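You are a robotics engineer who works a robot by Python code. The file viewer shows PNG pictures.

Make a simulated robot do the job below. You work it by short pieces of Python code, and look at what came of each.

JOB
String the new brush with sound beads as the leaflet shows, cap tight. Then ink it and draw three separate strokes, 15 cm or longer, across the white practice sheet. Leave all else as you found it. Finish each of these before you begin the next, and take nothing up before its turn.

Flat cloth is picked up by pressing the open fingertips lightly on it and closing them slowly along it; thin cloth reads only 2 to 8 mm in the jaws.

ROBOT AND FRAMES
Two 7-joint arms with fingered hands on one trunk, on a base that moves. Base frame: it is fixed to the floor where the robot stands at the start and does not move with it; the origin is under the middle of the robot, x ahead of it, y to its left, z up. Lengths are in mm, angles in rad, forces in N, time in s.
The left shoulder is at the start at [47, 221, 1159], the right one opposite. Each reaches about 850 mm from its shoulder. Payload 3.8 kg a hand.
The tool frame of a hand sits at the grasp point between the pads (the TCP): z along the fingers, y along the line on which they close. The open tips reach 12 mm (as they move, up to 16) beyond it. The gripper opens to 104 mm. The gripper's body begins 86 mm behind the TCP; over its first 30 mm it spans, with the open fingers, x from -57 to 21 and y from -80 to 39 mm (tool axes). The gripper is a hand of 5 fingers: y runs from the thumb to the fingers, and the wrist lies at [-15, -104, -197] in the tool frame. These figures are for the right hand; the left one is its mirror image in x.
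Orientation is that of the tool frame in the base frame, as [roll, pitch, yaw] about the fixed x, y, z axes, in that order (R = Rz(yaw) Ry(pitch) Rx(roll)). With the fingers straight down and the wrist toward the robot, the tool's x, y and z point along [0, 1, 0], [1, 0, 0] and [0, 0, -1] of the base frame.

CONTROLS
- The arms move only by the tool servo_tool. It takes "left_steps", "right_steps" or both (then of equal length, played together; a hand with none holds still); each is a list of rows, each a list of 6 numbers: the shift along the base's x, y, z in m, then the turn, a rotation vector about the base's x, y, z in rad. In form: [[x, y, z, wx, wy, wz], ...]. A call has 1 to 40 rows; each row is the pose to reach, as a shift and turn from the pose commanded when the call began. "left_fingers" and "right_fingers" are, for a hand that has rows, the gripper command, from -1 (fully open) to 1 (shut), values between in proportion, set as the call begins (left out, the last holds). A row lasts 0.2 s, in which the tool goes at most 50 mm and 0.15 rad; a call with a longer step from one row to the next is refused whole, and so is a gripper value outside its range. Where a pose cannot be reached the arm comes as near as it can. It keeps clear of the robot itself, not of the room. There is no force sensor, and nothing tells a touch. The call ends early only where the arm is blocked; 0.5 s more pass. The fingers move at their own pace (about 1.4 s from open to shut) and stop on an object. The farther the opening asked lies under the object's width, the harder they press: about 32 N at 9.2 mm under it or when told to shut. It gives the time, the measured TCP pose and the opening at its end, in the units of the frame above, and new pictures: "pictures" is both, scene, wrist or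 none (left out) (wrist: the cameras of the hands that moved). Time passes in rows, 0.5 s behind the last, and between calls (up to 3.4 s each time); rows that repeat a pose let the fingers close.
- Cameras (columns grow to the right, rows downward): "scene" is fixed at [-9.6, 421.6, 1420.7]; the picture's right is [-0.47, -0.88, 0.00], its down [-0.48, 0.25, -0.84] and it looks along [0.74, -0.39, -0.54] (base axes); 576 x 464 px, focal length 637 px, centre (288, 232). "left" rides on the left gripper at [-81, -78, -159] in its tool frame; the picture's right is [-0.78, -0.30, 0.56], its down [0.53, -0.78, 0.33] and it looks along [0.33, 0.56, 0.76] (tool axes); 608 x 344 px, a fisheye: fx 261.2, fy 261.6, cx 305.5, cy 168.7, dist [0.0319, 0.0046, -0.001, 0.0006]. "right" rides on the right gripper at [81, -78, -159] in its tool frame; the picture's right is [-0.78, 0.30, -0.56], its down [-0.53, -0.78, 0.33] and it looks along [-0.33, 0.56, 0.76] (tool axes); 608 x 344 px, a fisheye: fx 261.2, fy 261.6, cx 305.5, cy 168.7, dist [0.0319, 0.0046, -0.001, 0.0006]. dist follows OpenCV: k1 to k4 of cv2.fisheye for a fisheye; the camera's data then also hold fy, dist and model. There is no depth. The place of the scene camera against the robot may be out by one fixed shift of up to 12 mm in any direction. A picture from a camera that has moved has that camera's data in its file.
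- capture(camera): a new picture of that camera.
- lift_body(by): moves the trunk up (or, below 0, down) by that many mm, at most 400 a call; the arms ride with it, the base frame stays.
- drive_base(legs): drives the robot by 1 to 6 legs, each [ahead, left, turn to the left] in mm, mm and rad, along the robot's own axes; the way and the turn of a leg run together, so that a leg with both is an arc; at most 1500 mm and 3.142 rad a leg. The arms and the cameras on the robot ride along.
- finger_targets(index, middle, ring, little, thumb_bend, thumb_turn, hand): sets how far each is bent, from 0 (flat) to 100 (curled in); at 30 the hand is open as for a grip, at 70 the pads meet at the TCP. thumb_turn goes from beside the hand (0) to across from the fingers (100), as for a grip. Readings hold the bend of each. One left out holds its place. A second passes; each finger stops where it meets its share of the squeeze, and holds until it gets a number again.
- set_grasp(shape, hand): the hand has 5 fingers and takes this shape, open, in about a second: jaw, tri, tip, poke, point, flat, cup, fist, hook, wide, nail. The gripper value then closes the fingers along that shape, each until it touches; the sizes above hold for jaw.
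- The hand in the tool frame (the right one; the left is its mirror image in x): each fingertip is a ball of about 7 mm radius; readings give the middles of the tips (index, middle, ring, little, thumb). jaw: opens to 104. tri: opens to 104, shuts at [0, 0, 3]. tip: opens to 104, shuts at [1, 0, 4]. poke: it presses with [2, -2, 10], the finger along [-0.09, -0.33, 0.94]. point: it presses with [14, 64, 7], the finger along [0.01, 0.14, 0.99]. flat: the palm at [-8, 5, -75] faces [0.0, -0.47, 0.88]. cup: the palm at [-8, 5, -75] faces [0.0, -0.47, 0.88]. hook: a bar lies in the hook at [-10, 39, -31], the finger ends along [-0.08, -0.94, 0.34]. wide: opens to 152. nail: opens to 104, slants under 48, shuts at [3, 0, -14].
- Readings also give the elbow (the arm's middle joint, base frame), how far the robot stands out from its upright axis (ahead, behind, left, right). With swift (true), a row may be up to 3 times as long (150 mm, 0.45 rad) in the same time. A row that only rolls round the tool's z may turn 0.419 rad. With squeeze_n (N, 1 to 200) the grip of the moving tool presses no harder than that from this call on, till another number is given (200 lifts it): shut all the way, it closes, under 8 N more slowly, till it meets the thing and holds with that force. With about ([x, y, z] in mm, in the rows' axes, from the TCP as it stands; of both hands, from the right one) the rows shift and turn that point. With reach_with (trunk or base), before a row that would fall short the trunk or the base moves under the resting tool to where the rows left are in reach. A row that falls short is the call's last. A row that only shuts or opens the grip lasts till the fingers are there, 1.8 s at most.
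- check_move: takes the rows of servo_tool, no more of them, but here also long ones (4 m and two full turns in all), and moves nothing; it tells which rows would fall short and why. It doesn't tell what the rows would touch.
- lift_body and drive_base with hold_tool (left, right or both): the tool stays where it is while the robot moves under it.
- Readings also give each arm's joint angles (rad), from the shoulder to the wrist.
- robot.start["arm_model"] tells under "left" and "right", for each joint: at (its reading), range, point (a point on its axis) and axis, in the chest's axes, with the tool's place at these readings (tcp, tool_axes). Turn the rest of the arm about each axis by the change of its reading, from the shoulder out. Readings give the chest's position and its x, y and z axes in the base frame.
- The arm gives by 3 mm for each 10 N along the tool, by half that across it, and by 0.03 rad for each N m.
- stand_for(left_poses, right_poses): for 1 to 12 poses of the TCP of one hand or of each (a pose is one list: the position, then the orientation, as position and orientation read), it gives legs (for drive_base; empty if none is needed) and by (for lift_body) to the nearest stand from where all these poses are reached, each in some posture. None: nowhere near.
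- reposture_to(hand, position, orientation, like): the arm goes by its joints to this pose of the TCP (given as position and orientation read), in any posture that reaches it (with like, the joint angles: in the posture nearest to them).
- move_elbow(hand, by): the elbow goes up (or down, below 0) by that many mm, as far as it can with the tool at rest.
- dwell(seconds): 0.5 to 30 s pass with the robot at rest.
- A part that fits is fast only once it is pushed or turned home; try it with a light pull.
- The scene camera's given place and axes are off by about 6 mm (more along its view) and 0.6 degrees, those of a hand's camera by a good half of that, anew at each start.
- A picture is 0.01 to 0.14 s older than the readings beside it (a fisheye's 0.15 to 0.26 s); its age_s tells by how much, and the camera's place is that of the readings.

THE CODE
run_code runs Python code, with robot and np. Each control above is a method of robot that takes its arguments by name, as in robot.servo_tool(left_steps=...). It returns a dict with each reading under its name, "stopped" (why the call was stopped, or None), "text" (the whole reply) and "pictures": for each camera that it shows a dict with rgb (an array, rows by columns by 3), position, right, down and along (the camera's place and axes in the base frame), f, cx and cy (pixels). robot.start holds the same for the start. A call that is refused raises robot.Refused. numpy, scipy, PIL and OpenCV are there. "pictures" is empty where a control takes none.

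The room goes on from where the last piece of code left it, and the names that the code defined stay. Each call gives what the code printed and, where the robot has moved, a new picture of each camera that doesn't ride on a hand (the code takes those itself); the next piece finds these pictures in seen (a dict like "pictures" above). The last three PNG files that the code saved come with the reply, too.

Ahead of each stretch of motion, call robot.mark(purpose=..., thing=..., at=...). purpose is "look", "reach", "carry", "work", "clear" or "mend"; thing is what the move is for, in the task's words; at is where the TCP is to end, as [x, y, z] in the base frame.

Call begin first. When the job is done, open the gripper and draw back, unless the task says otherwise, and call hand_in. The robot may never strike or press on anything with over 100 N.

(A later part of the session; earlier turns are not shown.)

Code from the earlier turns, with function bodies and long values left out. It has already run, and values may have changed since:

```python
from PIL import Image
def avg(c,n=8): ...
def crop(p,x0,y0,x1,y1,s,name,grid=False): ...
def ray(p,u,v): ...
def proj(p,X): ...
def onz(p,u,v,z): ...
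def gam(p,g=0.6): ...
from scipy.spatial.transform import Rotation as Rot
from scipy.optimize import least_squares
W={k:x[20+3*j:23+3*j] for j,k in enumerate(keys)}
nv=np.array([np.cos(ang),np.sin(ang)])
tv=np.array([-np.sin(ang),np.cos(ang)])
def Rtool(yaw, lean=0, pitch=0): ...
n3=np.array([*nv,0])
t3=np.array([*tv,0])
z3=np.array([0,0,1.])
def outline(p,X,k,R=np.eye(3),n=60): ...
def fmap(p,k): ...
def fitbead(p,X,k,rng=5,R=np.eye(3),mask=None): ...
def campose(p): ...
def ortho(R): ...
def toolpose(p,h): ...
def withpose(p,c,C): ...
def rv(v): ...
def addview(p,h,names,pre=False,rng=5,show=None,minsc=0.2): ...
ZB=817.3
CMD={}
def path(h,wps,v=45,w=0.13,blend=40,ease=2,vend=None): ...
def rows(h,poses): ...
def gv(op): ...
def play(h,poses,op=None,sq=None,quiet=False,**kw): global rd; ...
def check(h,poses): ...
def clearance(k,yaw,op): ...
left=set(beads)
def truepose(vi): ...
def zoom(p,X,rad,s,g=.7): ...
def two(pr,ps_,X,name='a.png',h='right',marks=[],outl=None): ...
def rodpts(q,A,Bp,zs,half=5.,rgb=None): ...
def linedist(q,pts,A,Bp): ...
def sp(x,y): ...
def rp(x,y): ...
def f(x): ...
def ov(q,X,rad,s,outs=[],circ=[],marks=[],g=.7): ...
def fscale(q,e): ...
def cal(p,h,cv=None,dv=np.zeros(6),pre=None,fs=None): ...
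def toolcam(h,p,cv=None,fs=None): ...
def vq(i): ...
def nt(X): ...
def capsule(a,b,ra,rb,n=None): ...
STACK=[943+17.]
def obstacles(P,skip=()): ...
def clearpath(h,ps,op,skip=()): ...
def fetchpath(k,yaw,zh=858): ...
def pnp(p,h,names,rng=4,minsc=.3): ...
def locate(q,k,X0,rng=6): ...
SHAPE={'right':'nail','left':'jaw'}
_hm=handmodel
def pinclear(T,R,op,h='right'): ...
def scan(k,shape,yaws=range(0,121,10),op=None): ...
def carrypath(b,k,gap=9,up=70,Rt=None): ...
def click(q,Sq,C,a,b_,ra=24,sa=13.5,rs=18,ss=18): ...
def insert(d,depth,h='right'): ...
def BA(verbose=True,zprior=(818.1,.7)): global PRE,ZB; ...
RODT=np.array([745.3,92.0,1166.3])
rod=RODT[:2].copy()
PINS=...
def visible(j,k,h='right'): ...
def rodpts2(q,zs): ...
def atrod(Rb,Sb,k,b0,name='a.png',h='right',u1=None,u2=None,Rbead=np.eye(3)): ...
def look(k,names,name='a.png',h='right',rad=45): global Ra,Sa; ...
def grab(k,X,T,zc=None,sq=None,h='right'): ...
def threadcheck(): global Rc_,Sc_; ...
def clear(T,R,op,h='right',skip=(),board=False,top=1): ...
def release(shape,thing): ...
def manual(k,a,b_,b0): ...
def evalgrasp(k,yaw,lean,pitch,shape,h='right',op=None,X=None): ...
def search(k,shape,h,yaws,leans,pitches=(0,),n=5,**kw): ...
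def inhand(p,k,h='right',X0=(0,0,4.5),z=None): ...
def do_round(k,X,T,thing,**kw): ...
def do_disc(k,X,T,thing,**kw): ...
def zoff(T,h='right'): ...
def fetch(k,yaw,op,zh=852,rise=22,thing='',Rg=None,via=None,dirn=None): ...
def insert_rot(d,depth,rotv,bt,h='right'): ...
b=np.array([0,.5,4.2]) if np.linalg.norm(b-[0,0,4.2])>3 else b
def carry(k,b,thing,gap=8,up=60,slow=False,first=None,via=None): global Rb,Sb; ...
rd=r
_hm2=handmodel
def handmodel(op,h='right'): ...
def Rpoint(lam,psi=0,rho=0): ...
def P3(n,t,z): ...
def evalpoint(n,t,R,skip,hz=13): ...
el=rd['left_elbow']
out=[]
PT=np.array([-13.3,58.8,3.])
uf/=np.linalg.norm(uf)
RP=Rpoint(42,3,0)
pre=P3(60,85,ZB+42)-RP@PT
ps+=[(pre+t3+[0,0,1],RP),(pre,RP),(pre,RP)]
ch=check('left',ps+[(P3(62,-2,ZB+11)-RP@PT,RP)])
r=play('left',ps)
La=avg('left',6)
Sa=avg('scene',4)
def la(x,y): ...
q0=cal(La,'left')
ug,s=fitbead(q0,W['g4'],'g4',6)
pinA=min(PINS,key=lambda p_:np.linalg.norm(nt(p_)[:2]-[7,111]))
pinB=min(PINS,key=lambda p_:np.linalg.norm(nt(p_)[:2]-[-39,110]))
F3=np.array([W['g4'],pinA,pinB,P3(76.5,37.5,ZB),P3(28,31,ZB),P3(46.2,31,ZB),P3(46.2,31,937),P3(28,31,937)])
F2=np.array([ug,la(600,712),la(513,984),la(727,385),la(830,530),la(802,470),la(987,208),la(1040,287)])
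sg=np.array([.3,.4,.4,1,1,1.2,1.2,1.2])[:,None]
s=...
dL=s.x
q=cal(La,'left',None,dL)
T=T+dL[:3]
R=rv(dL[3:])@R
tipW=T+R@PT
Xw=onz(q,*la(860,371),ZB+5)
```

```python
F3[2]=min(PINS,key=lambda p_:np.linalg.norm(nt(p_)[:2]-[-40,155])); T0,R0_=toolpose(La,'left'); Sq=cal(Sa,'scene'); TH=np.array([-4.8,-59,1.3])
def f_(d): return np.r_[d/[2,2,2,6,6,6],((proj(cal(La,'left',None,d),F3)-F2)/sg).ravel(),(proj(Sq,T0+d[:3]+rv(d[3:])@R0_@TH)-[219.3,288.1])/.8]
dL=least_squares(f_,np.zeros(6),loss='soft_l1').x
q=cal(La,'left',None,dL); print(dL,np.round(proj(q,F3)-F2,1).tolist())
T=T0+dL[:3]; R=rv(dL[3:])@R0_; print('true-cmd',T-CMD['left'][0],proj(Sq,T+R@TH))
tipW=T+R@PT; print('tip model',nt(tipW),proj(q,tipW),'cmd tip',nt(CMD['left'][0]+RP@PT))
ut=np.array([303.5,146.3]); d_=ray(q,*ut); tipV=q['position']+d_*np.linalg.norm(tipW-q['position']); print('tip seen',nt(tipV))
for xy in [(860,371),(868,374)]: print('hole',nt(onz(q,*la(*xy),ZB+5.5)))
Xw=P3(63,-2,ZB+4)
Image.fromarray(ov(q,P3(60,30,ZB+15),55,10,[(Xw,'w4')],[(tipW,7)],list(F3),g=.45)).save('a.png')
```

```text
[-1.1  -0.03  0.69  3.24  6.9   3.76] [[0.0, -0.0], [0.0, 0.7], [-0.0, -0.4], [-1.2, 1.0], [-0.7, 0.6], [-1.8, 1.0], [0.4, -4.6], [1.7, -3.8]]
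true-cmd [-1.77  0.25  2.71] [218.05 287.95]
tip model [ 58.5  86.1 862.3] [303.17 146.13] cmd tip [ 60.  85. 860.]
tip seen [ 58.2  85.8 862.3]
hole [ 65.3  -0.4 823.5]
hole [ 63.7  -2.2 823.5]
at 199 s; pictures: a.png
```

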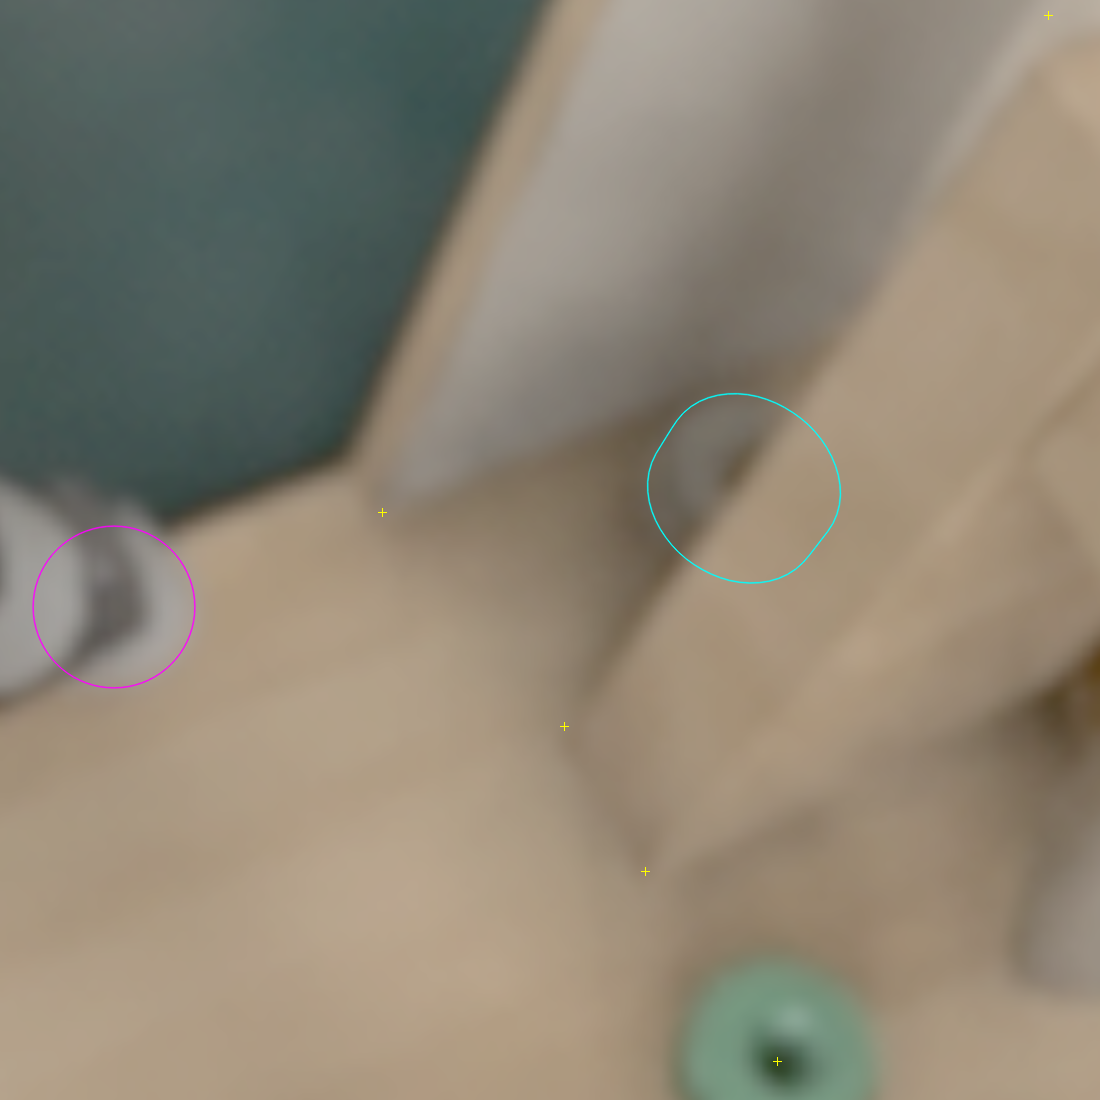

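```python
LOFF=-1.5*n3+1.*t3+2.2*z3
def lp(n,t,hz,R=None):
    R=RP if R is None else R; return (P3(n,t,ZB+hz)-R@PT-LOFF,R)
ps=path('left',[lp(62,48,27),lp(62.3,-2,21),lp(62.3,-2,14)],v=17,blend=[15,5],ease=1)+[lp(62.3,-2,11),lp(62.3,-2,10),lp(62.3,-2,10)]
ps_true=[(a+LOFF,b_) for a,b_ in ps]; print(clearpath('left',ps_true,0,skip=('w4',)))
r=play('left',ps); print(r['left_bend'],r['left_fingertips'])
La=avg('left',4); Sa=avg('scene',3)
crop(gam(La,.5),200,70,420,260,5,'a.png',True); crop(gam(Sa,.6),110,170,290,360,5,'b.png',True)
```

```text
[(23.4, 'cap', 'curl'), (22.3, 'strip', 'index'), (8.6, 'strip', 'index'), (2.4, 'strip', 'index'), (2.1, 'strip', 'index'), (2.0, 'strip', 'index'), (1.9, 'strip', 'index'), (1.9, 'strip', 'index'), (1.9, 'strip', 'index'), (1.9, 'strip', 'index')]
t=202.7 rows=10 pos=[744.3 112.  837.3] err=[ 0.44 -1.06  3.09] rot=[  1.15 -10.59  -2.73] open=104.8 tips=[-15.1, 58.8, 2.6],[-4.4, -60.0, 1.0] stopped=None
[29.0, 100.0, 100.0, 100.0, 30.0, 96.0] [[-15.1, 58.8, 2.6], [8.5, -6.8, -58.2], [24.7, -10.2, -62.8], [37.1, -10.4, -67.1], [-4.4, -60.0, 1.0]]
at 203 s; pictures: scene, a.png, b.png
```

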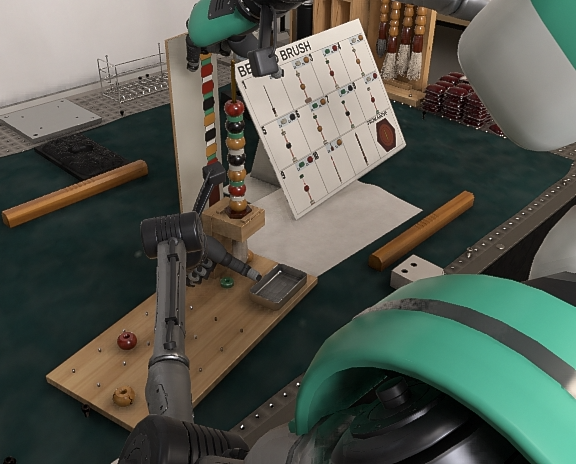

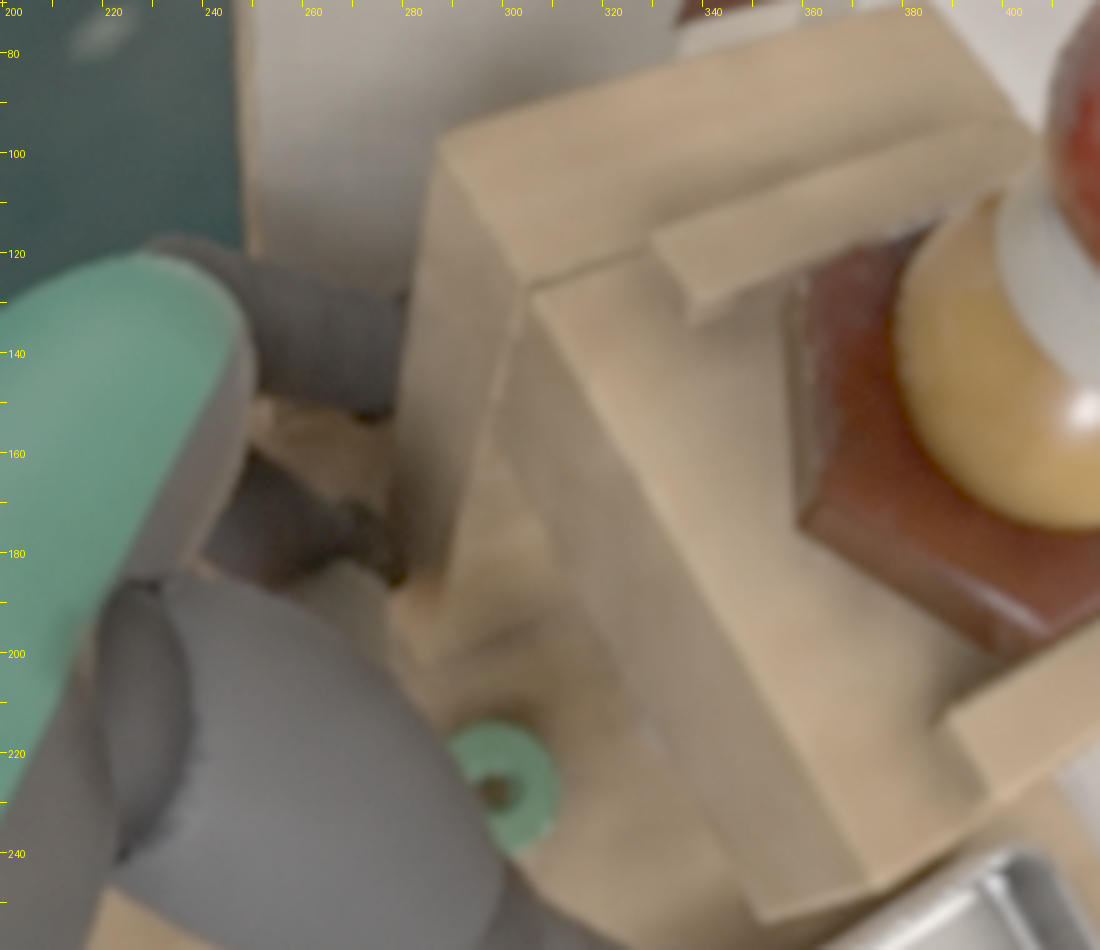

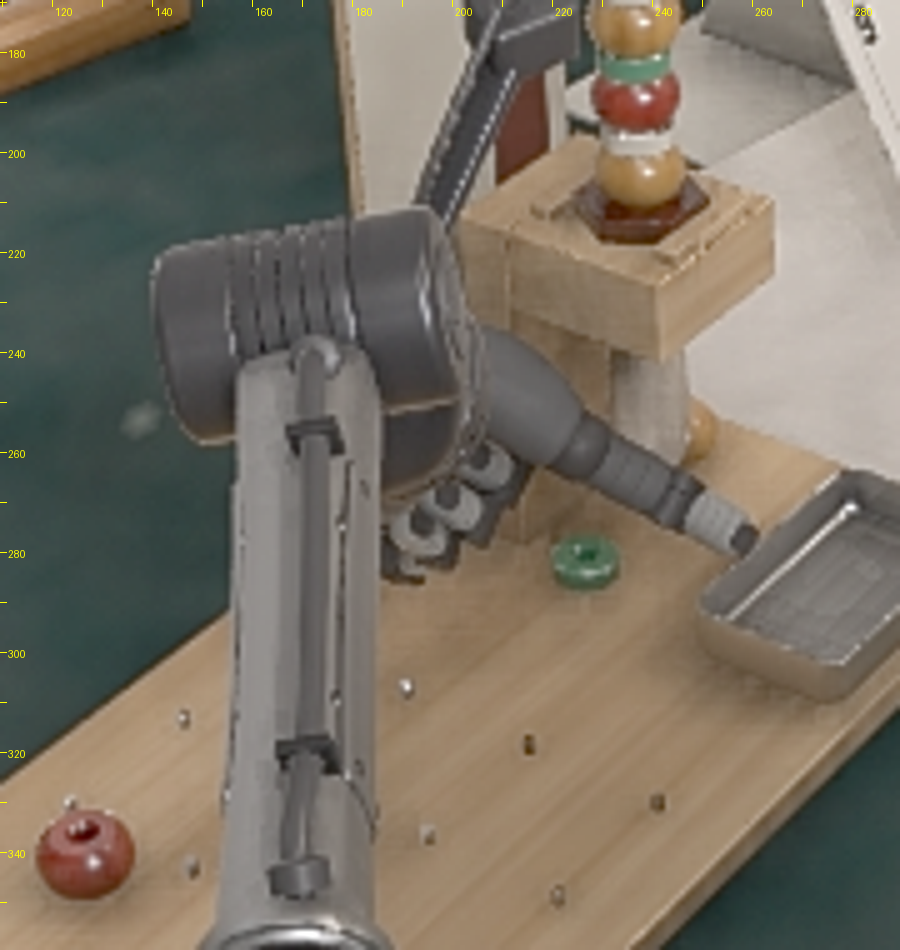

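```python
robot.mark(purpose='work',thing='last white disc, slid out of the slot',at=[*map(float,lp(61,52,10)[0])])
ps=path('left',[lp(61,52,10)],v=11,ease=1); ps.append(ps[-1])
r=play('left',ps); print(r['left_bend'])
La=avg('left',4); Sa=avg('scene',3)
crop(gam(La,.5),230,80,420,240,6,'a.png',True)
```

```text
t=205.3 rows=7 pos=[718.1 157.7 835.9] err=[ 0.16 -2.75  1.69] rot=[-2.6  -9.98 -4.61] open=105.2 tips=[-15.6, 59.5, 2.3],[-4.4, -60.0, 1.0] stopped=None
[28.0, 100.0, 100.0, 100.0, 30.0, 96.0]
at 206 s; pictures: scene, a.png
```

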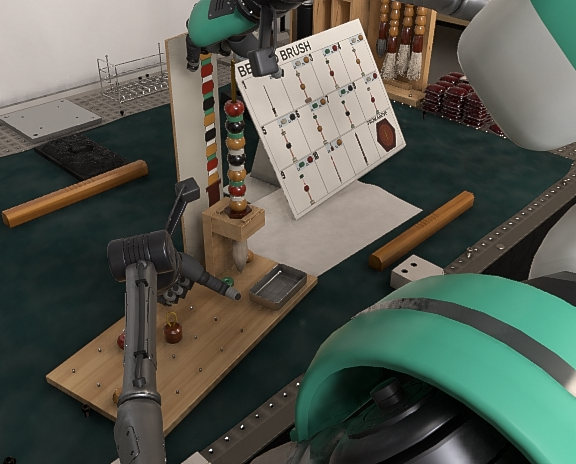

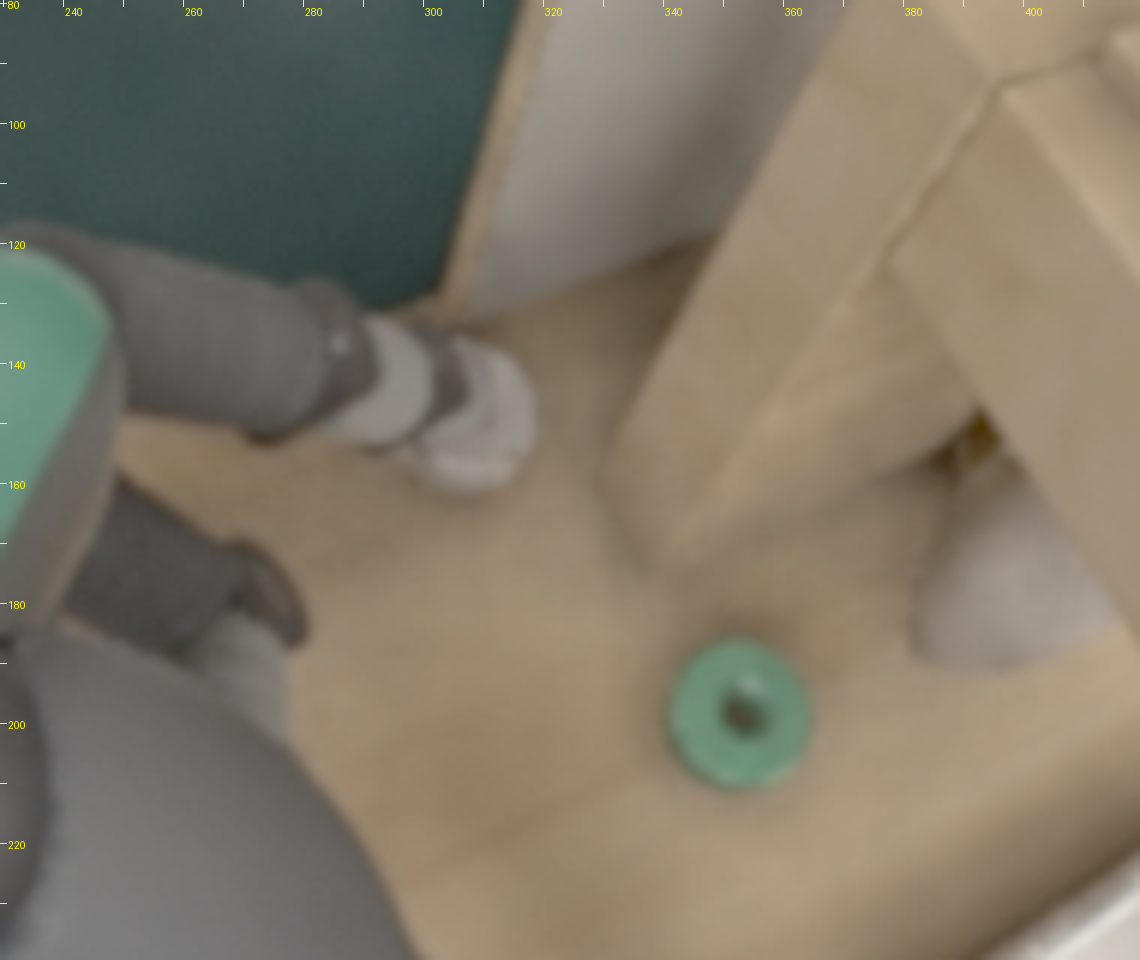

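```python
left.add('w4'); W['w4']=P3(61,52,ZB+4)
elr=rd['right_elbow']; rd['right_elbow']=[510,-150,1080]
g4s=W['g4'].copy()
for w4p,g4p in [((42,108),(-62,95)),((40,100),(-18,85)),((38,115),(-60,85)),((35,110),(-20,80))]:
    W['w4']=P3(*w4p,ZB+4); W['g4']=P3(*g4p,ZB+4)
    o=max([(evalgrasp('w4',y,l,0,'nail'),y,l) for y in(10,20,30,40,50) for l in(0,6)],key=lambda a:a[0][0]-.5*a[2]); left.discard('w4')
    o2=max([(evalgrasp('g4',y,l,0,'nail'),y,l) for y in(0,10,20,30,40,50,60) for l in(0,6)],key=lambda a:a[0][0]-.5*a[2]); left.add('w4')
    print(w4p,o,g4p,o2)
W['g4']=g4s; W['w4']=P3(42,108,ZB+4); rd['right_elbow']=elr
for lam,psi in[(42,3),(30,3),(22,3),(15,3),(22,20),(30,-15)]:
    R=Rpoint(lam,psi); print(lam,psi,[evalpoint(n_,t_,R,('w4',),12) for n_,t_ in[(55,75),(48,92),(42,108)]])
for lam,psi in[(42,3),(35,3),(35,25),(30,35),(25,35),(20,35),(35,45)]:
    R=Rpoint(lam,psi); print('g4',lam,psi,[evalpoint(n_,t_,R,('g4',),12) for n_,t_ in[(3.4,30),(-15,55),(-38,75),(-62,95)]])
```

```text
(42, 108) ((5.1, (13.1, 'post', 'palm'), 17, 2.1), 10, 0) (-62, 95) ((5.2, (8.7, 'block', 'palm'), 17, 2.2), 30, 0)
(40, 100) ((1.5, (1.5, 'g4', 'thumb'), 17, 1.8), 30, 0) (-18, 85) ((5.9, (5.9, 'block', 'palm'), 18, 6.9), 40, 6)
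(38, 115) ((10.1, (19.3, 'cap', 'thumb'), 17, 7.1), 10, 0) (-60, 85) ((9.0, (9.0, 'block', 'palm'), 18, 7.1), 40, 6)
(35, 110) ((5.0, (14.1, 'post', 'palm'), 17, 2.0), 10, 0) (-20, 80) ((1.3, (1.3, 'block', 'palm'), 18, 10.9), 40, 6)
42 3 [((10.4, 'cap', 'curl'), 16), ((1.9, 'cap', 'curl'), 16), ((-4.1, 'cap', 'curl'), 16)]
30 3 [((17.6, 'cap', 'curl'), 31), ((7.3, 'cap', 'curl'), 31), ((-0.7, 'cap', 'curl'), 31)]
22 3 [((25.4, 'cap', 'curl'), 37), ((14.6, 'cap', 'curl'), 37), ((6.4, 'cap', 'curl'), 37)]
15 3 [((15.7, 'stack', 'cam'), 40), ((22.7, 'cap', 'curl'), 40), ((13.6, 'cap', 'curl'), 40)]
22 20 [((18.2, 'stack', 'cam'), 37), ((10.6, 'cap', 'curl'), 37), ((3.4, 'cap', 'curl'), 37)]
30 -15 [((21.5, 'cap', 'thumb'), 31), ((16.1, 'cap', 'thumb'), 31), ((13.4, 'cap', 'curl'), 31)]
g4 42 3 [((12.7, 'post', 'index'), 16), ((-3.1, 'cap', 'palm'), 16), ((12.1, 'cap', 'palm'), 16), ((38.8, 'cap', 'palm'), 16)]
g4 35 3 [((12.7, 'post', 'index'), 26), ((9.4, 'cap', 'curl'), 26), ((17.3, 'cap', 'curl'), 26), ((41.9, 'cap', 'curl'), 26)]
g4 35 25 [((13.4, 'post', 'index'), 26), ((26.9, 'tin', 'index'), 26), ((29.2, 'tin', 'index'), 26), ((48.3, 'tin', 'index'), 26)]
g4 30 35 [((13.9, 'post', 'index'), 31), ((26.0, 'tin', 'index'), 31), ((29.7, 'tin', 'index'), 31), ((48.9, 'tin', 'index'), 31)]
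g4 25 35 [((13.9, 'post', 'index'), 36), ((26.1, 'tin', 'index'), 36), ((29.7, 'tin', 'index'), 36), ((48.9, 'tin', 'index'), 36)]
g4 20 35 [((10.3, 'block', 'palm'), 38), ((26.2, 'tin', 'index'), 38), ((29.6, 'tin', 'index'), 38), ((48.8, 'tin', 'index'), 38)]
g4 35 45 [((12.0, 'tin', 'thumb'), 26), ((19.7, 'tin', 'thumb'), 26), ((30.2, 'tin', 'index'), 26), ((49.5, 'tin', 'index'), 26)]
at 206 s; pictures: none, as the robot has not moved
```

```python
R1_=Rpoint(24,-15); R2_=Rpoint(30,15)
ps=path('left',[lp(54,78,10,Rpoint(33,-6)),lp(40,116,10,R1_)],v=14,w=.06,blend=20,ease=1)
print(clearpath('left',[(a+LOFF,b_) for a,b_ in ps],0,skip=('w4',)))
robot.mark(purpose='work',thing='last white disc, slid into the open',at=[*map(float,ps[-1][0])])
r=play('left',ps+[ps[-1]])
W['w4']=P3(40,116,ZB+4)
ps=[lp(40,116,16,R1_)]; sv=CMD['left']; CMD['left']=list(ps[0])
ps+=path('left',[lp(38,112,32,R1_),lp(6,40,32,R2_),lp(3.4,30,25,R2_)],v=30,blend=[8,12],ease=1); CMD['left']=sv; ps+=[lp(3.4,30,24,R2_)]*2
c=clearpath('left',[(a+LOFF,b_) for a,b_ in ps],0,skip=('w4','g4')); print(c); assert min(c)[0]>4
robot.mark(purpose='reach',thing='last green disc, under the block',at=[*map(float,lp(3.4,30,10,R2_)[0])])
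r=play('left',ps)
La=avg('left',4); Sa=avg('scene',3)
q,T,R,e=pnp(La,'left',['g4'],rng=7); tipW=T+R@PT; print(e,'tip',nt(tipW),'true-cmd',T-CMD['left'][0])
Image.fromarray(np.hstack([ov(q,W['g4'],70,5,[(W['g4'],'g4')],[(tipW,7)],g=.5),ov(cal(Sa,'scene'),W['g4'],70,5,[],[(tipW,7)])])).save('a.png')
```

```text
[(11.1, 'strip', 'index'), (16.1, 'strip', 'index'), (22.4, 'strip', 'index'), (23.2, 'cap', 'curl'), (21.9, 'cap', 'curl'), (18.5, 'cap', 'curl'), (16.8, 'cap', 'curl'), (12.5, 'cap', 'curl'), (11.2, 'cap', 'curl')]
t=208.5 rows=10 pos=[672.9 221.6 843.4] err=[ 0.96 -1.    1.8 ] rot=[ -7.16 -11.15  -1.7 ] open=106.6 tips=[-16.0, 61.2, 2.1],[-4.4, -60.0, 1.0] stopped=None
[(12.1, 'cap', 'curl'), (16.9, 'cap', 'curl'), (22.0, 'cap', 'curl'), (21.1, 'cap', 'curl'), (22.0, 'cap', 'curl'), (13.3, 'post', 'index'), (12.2, 'post', 'index'), (13.0, 'post', 'index'), (13.0, 'post', 'index')]
t=210.6 rows=9 pos=[682.3 101.5 854.7] err=[1.46 0.97 1.43] rot=[ 0.33 -5.66 -1.83] open=104.8 tips=[-14.3, 59.4, 3.4],[-4.4, -60.0, 1.0] stopped=None
{'g4': 0.1} tip [  5.3  29.6 841.8] true-cmd [0.02 0.75 1.82]
at 211 s; pictures: scene, a.png
```

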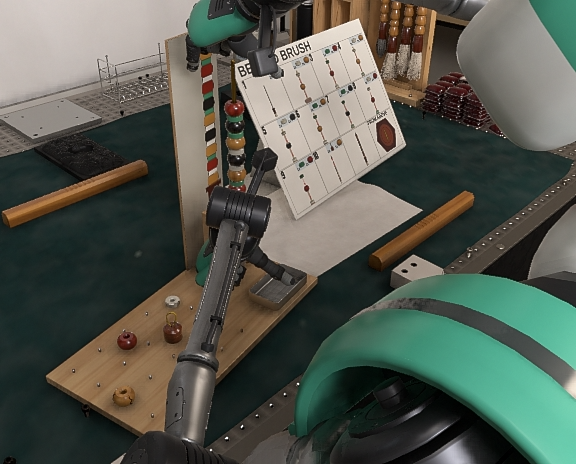

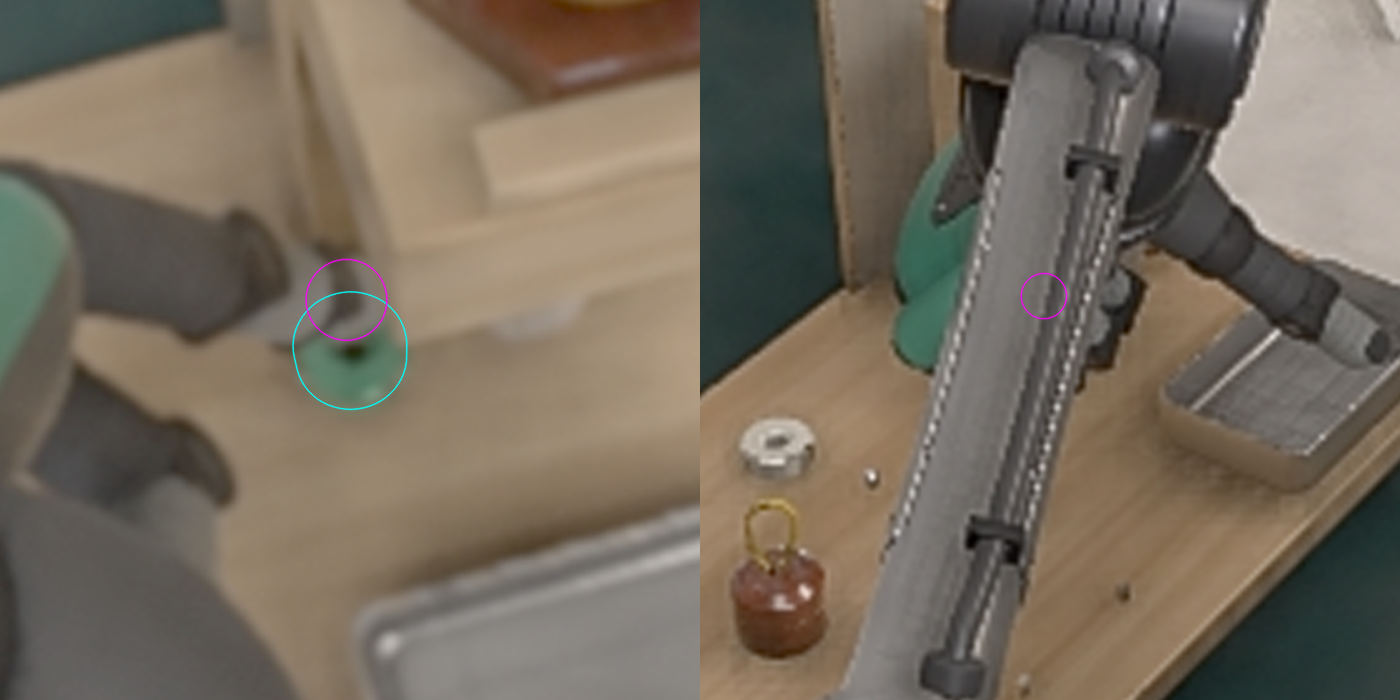

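```python
LOFF=LOFF+2.2*n3-.4*z3
ps=[lp(3.2,30,h_,R2_) for h_ in(19,13,10.5,10)]; sv=CMD['left']; CMD['left']=list(ps[-1])
ps+=path('left',[lp(-20,58,10,R2_),lp(-64,88,10,R2_)],v=14,blend=20,ease=1); CMD['left']=sv; ps.append(ps[-1])
c=clearpath('left',[(a+LOFF,b_) for a,b_ in ps],0,skip=('g4',)); print(min(c)); assert min(c)[0]>4
robot.mark(purpose='work',thing='last green disc, slid out from under the block',at=[*map(float,ps[-1][0])])
r=play('left',ps)
W['g4']=P3(-64,88,ZB+4)
LREST=(np.array([440.,520,1040]),Rtool(12))
ps=[lp(-64,88,16,R2_)]; sv=CMD['left']; CMD['left']=list(ps[0])
ps+=path('left',[lp(-66,100,110,R2_),LREST],blend=55); CMD['left']=sv
c=clearpath('left',ps,0,skip=('g4',)); print(min(c)); ch=check('left',ps); assert ch.startswith('every') and min(c)[0]>4
robot.mark(purpose='clear',thing='left hand off the discs',at=[*map(float,LREST[0])])
r=play('left',ps)
Sa=avg('scene',4); Sq=cal(Sa,'scene')
for k in['w4','g4']:
    X,s=locate(Sq,k,W[k],8); print(k,nt(X),s); W[k]=X
crop(gam(Sa,.7),100,250,300,400,6,'a.png',True)
```

```text
(11.9, 'post', 'index')
t=214.3 rows=13 pos=[591.4 119.9 841.5] err=[-0.99 -0.25  1.83] rot=[-1.18 -6.97 -1.83] open=105.8 tips=[-15.5, 60.4, 2.1],[-4.4, -60.0, 1.0] stopped=None
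(39.5, 'tin', 'index')
t=218.1 rows=15 pos=[ 441.5  521.5 1041.2] err=[1.5 1.5 1.2] rot=[ 2.49 -2.12 -1.24] open=104.9 tips=[-14.4, 59.5, 4.0],[-4.4, -60.0, 1.0] stopped=None
w4 [ 39.9 113.9 822. ] 0.5158786354034627
g4 [-62.7  88.4 822. ] 0.641701063625831
at 218 s; pictures: scene, a.png
```

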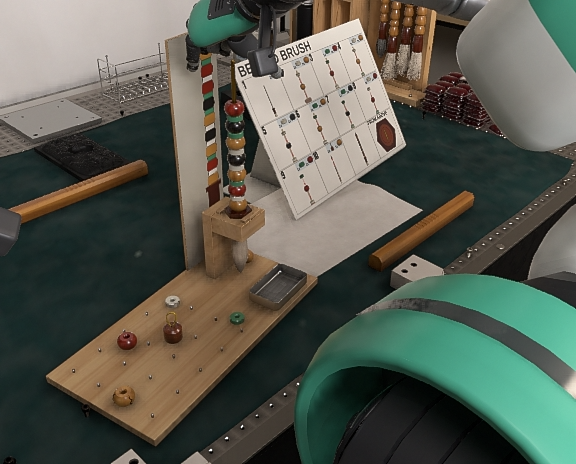

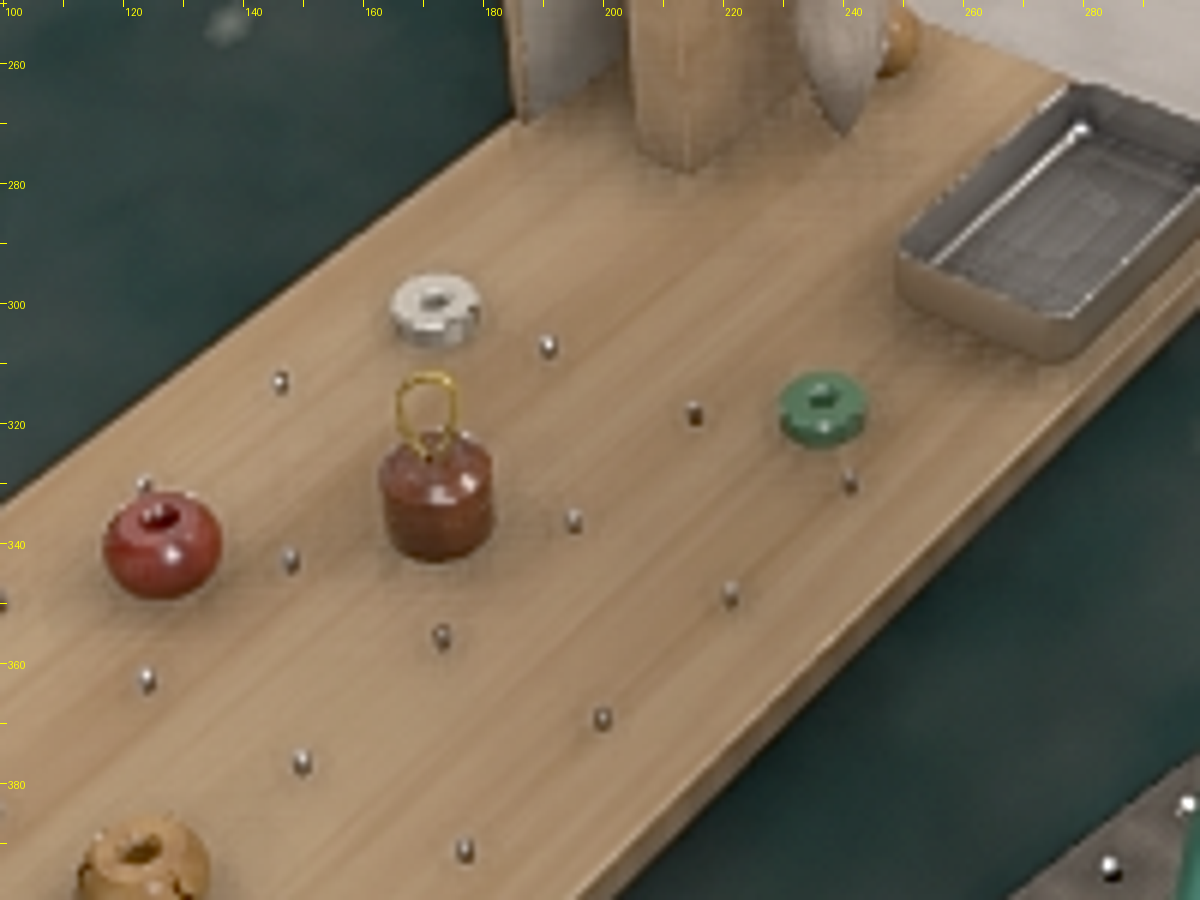

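```python
elr=rd['right_elbow']; rd['right_elbow']=[510,-150,1080]; scan('w4','nail',range(-5,51,5)); rd['right_elbow']=elr
OFF=np.array([-.6,-.2,0])
X,T,R_=fetch('w4',6,31,thing='fourth white disc',zh=850,Rg=Rtool(6,3))
```

```text
w4 -5:12cap/10 0:14cap/11 5:17cap/9 10:19post/7 15:20strip/5 20:19strip/2 25:19strip/0 30:20strip/-2 35:22strip/-3 40:14stack/-3 45:4stack/-2 50:-7stack/-1
clear (18.3, 'w4', 'thumb') [(19.2, 'rod', 'curl'), (23.3, 'rod', 'thumb')]
t=224.2 rows=18 pos=[730.  207.7 833.1] err=[-0.27 -1.17  0.96] rot=[ 1.29  0.73 -2.55] open=31.4 tips=[1.7, 23.0, -14.2],[2.2, -22.9, -14.4] stopped=None
{'cap': 0.4, 'r1': 0.1, 'w4': 1.6} true-cmd [-2.85 -0.01 -0.96] moved: scene [-0.59  2.03] 0.39 hand [-0.77  1.27] 0.46 in tool [4.33 0.78 9.  ] tip heights [27.3, 27.5]
at 224 s; pictures: scene, a.png
```

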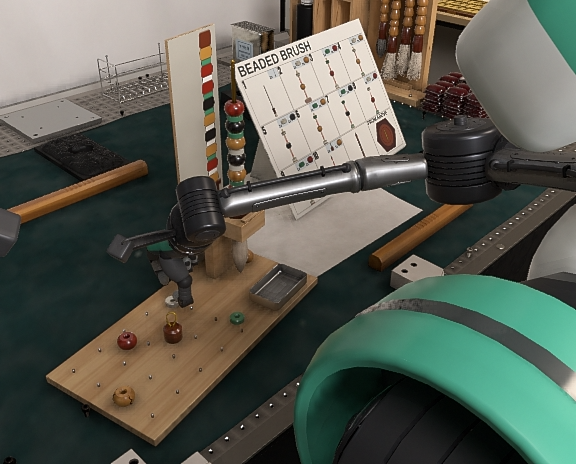

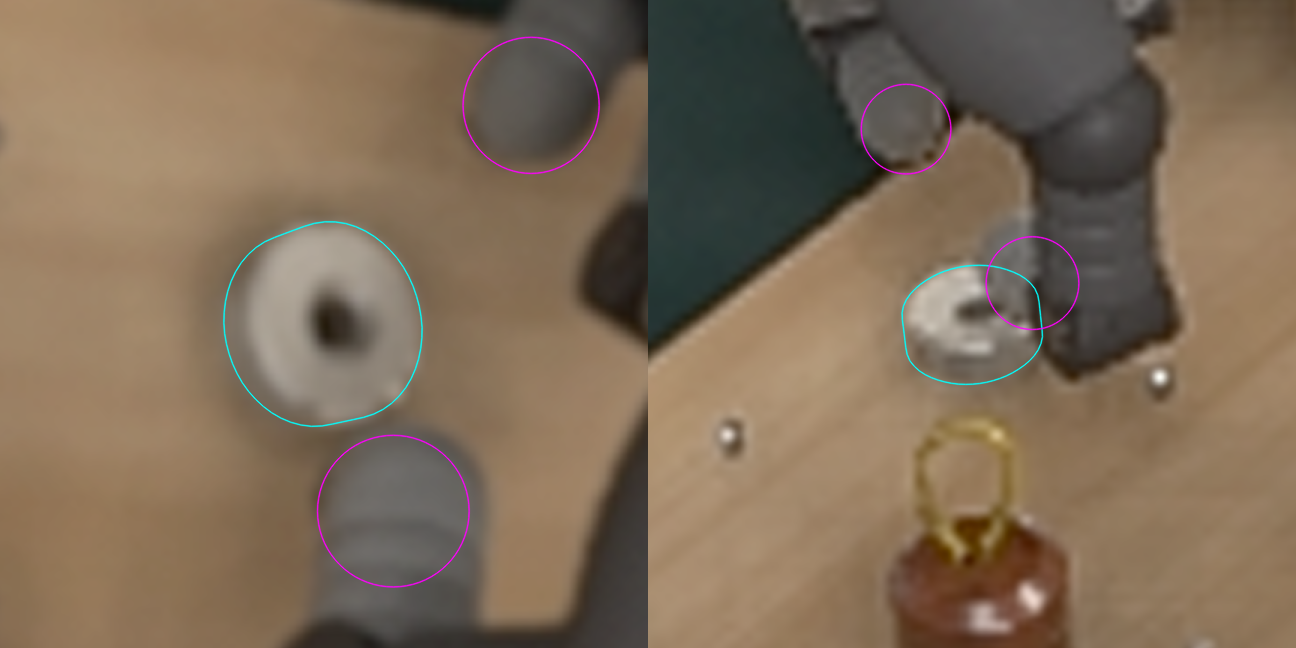

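```python
RT=Rtool(50,2); OFFR=np.array([-.3,-.8,-1.2])
d,q,Sq=do_disc('w4',X+[.4,-.3,0],T,'fourth white disc onto the rod')
Image.fromarray(np.hstack([ov(q,RODT+[0,0,10],24,13.5),ov(Sq,RODT+[0,0,10],18,18)])).save('b.png')
```

```text
t=226.9 rows=1 pos=[733.5 209.3 811.2] err=[ 1.35 -0.36  0.97] rot=[ 4.17  2.03 -2.6 ] open=15.5 tips=[3.3, 14.9, -12.6],[2.5, -16.6, -15.8] stopped=None
[ 0.77  0.34 -9.02] 0.2826474127593975
clear (20.5, 'block', 'palm')
t=230.8 rows=19 pos=[ 749.8   92.6 1172. ] err=[ 1.73  1.22 -0.48] rot=[ 2.45  0.44 -1.41] open=15.1 tips=[3.3, 14.9, -12.6],[2.5, -16.6, -15.8] stopped=None
true-cmd [ 0.34  1.73 -0.37] rod lean [-0.12 -0.11] bead-rod [ 0.78  2.57 14.84] in tool [ 2.48 -0.5  -9.11] err [-1.46 -0.04] [-1.01 -0.64] scores 0.21 0.03 4 5 9
at 231 s; pictures: scene, a.png, b.png
```

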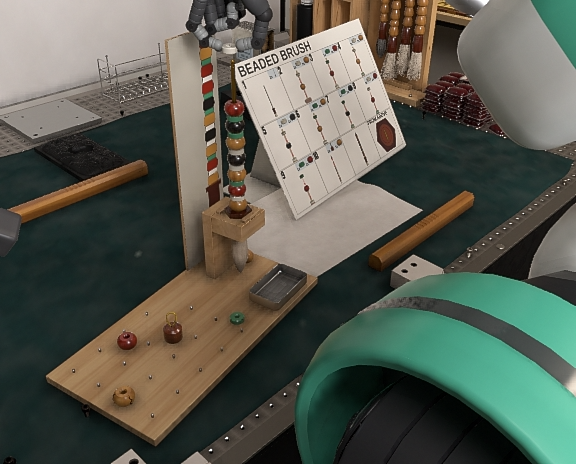

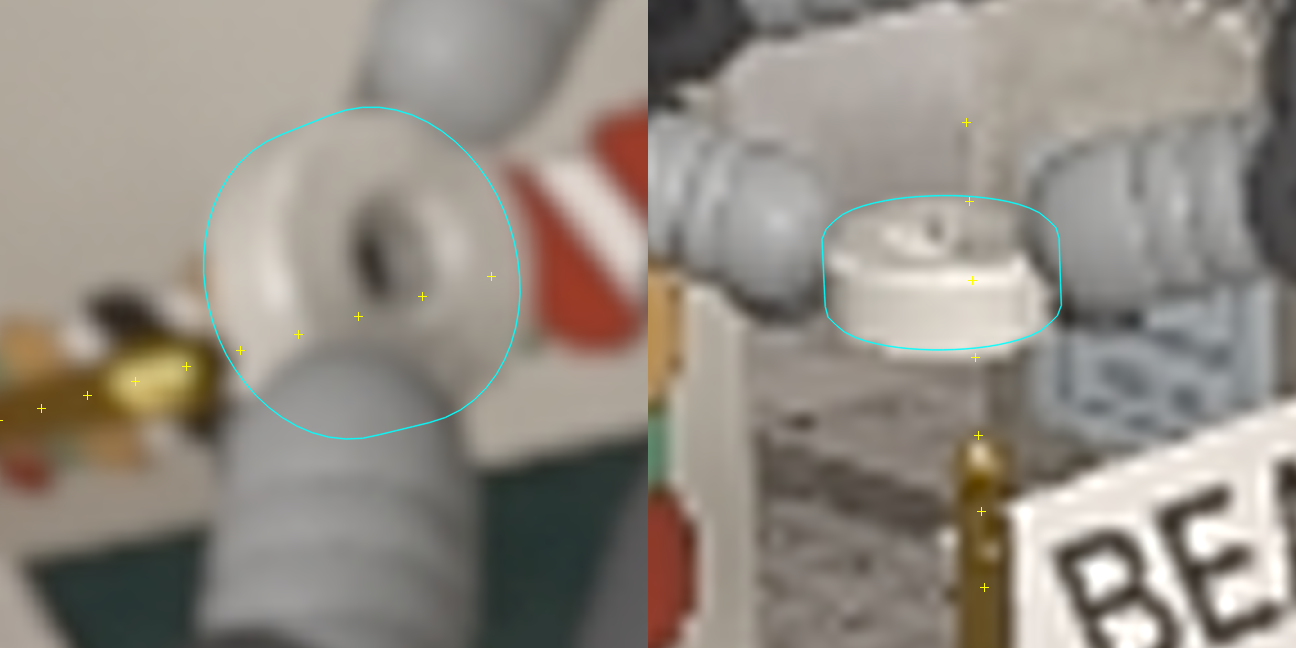

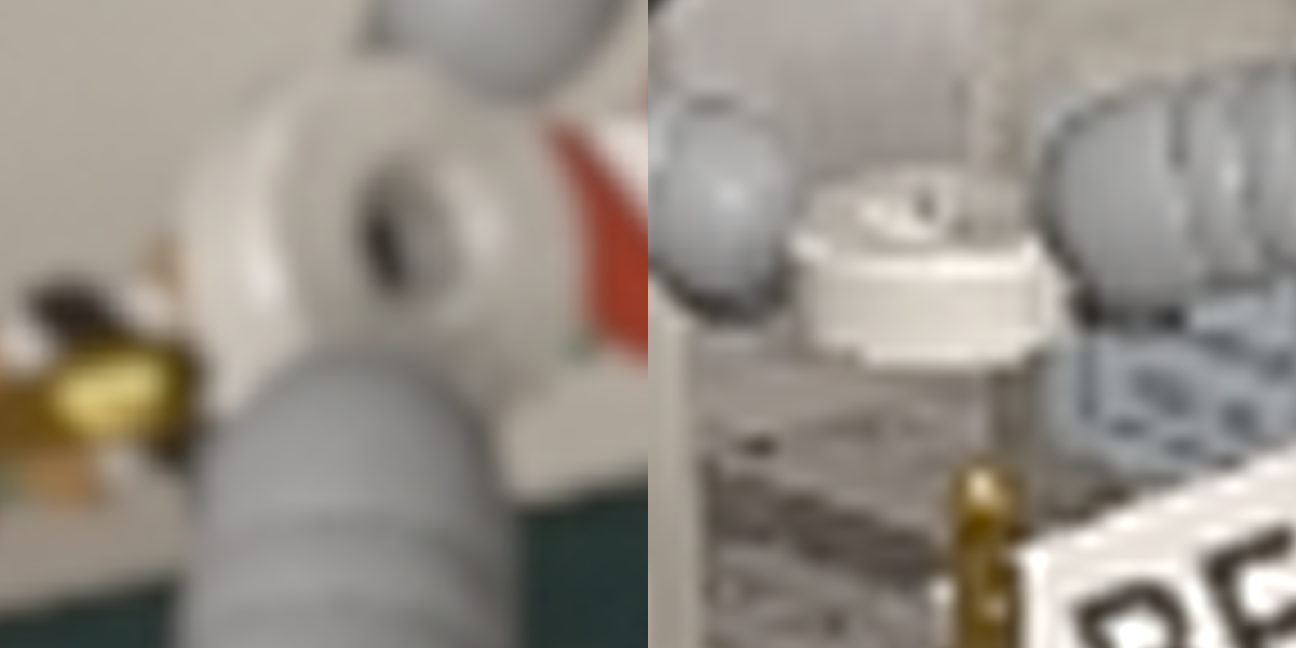

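```python
import inspect
d=manual('w4',(385,232),(928,268),b); print(d)
```

```text
true-cmd [-0.36  1.35 -1.14] rod lean [ 0.01 -0.25] bead-rod [ 0.79  3.48 14.35] in tool [ 2.57  0.95 -9.38] err [-0.08  0.21] [-0.25 -0.09] scores 9 9 4 5 9
[ 0.79  3.48 14.35]
at 231 s; pictures: b.png
```

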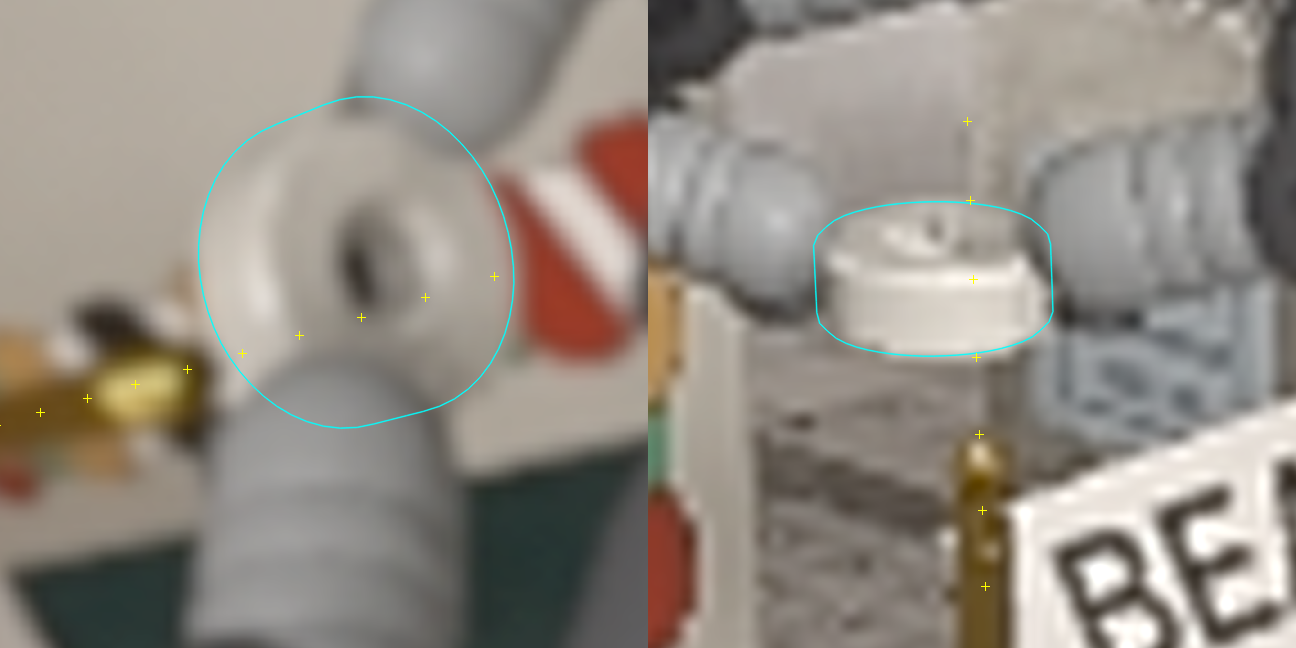

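```python
robot.mark(purpose='carry',thing='white bead 14',at=[747.,88.,1147.])
insert(-d[:2]*.8,d[2]+11); threadcheck()
```

```text
t=232.1 rows=5 pos=[ 750.2   88.9 1147.8] err=[2.76 0.3  0.67] rot=[ 5.26  0.68 -1.34] open=15.8 tips=[2.7, 13.4, -14.1],[2.5, -16.6, -15.8] stopped=None
at 232 s; pictures: scene, a.png
```

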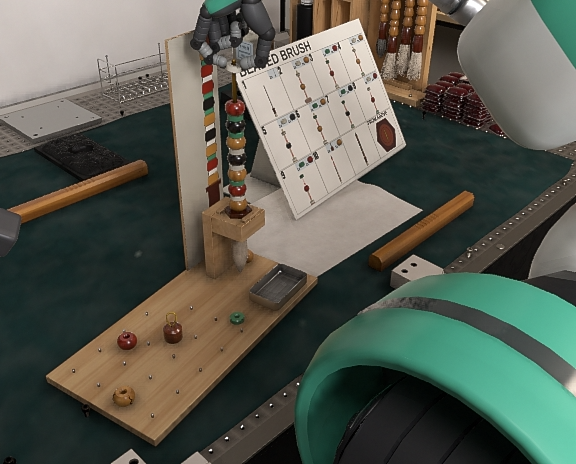

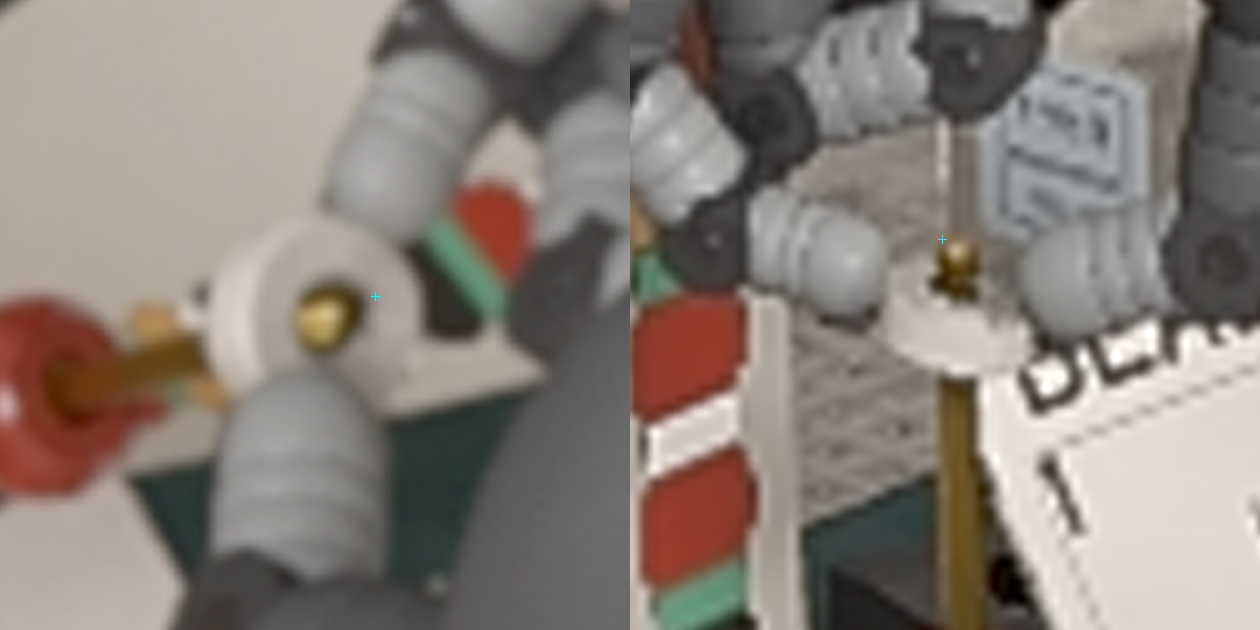

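```python
STACK[0]+=8
release('tip','white bead 14')
X,T,R_=fetch('r1',30,36,zh=852,thing='red bead 15')
```

```text
clear (16.2, 'r1', 'thumb') [(8.0, 'rod', 'curl'), (11.4, 'rod', 'curl')]
t=237.2 rows=17 pos=[674.2 295.7 850.9] err=[ 2.61 -1.58 -1.1 ] rot=[-0.3   0.51 -2.4 ] open=36.5 tips=[0.1, 25.0, 3.7],[0.2, -25.8, 2.6] stopped=None
{'oX': 0.2, 'r1': 0.2} true-cmd [-0.3  -0.02 -0.88] moved: scene [-0.04  0.38] 0.65 hand [0.08 0.16] 0.66 in tool [ 0.   -0.64 24.65] tip heights [29.4, 30.6]
at 237 s; pictures: scene, a.png
```

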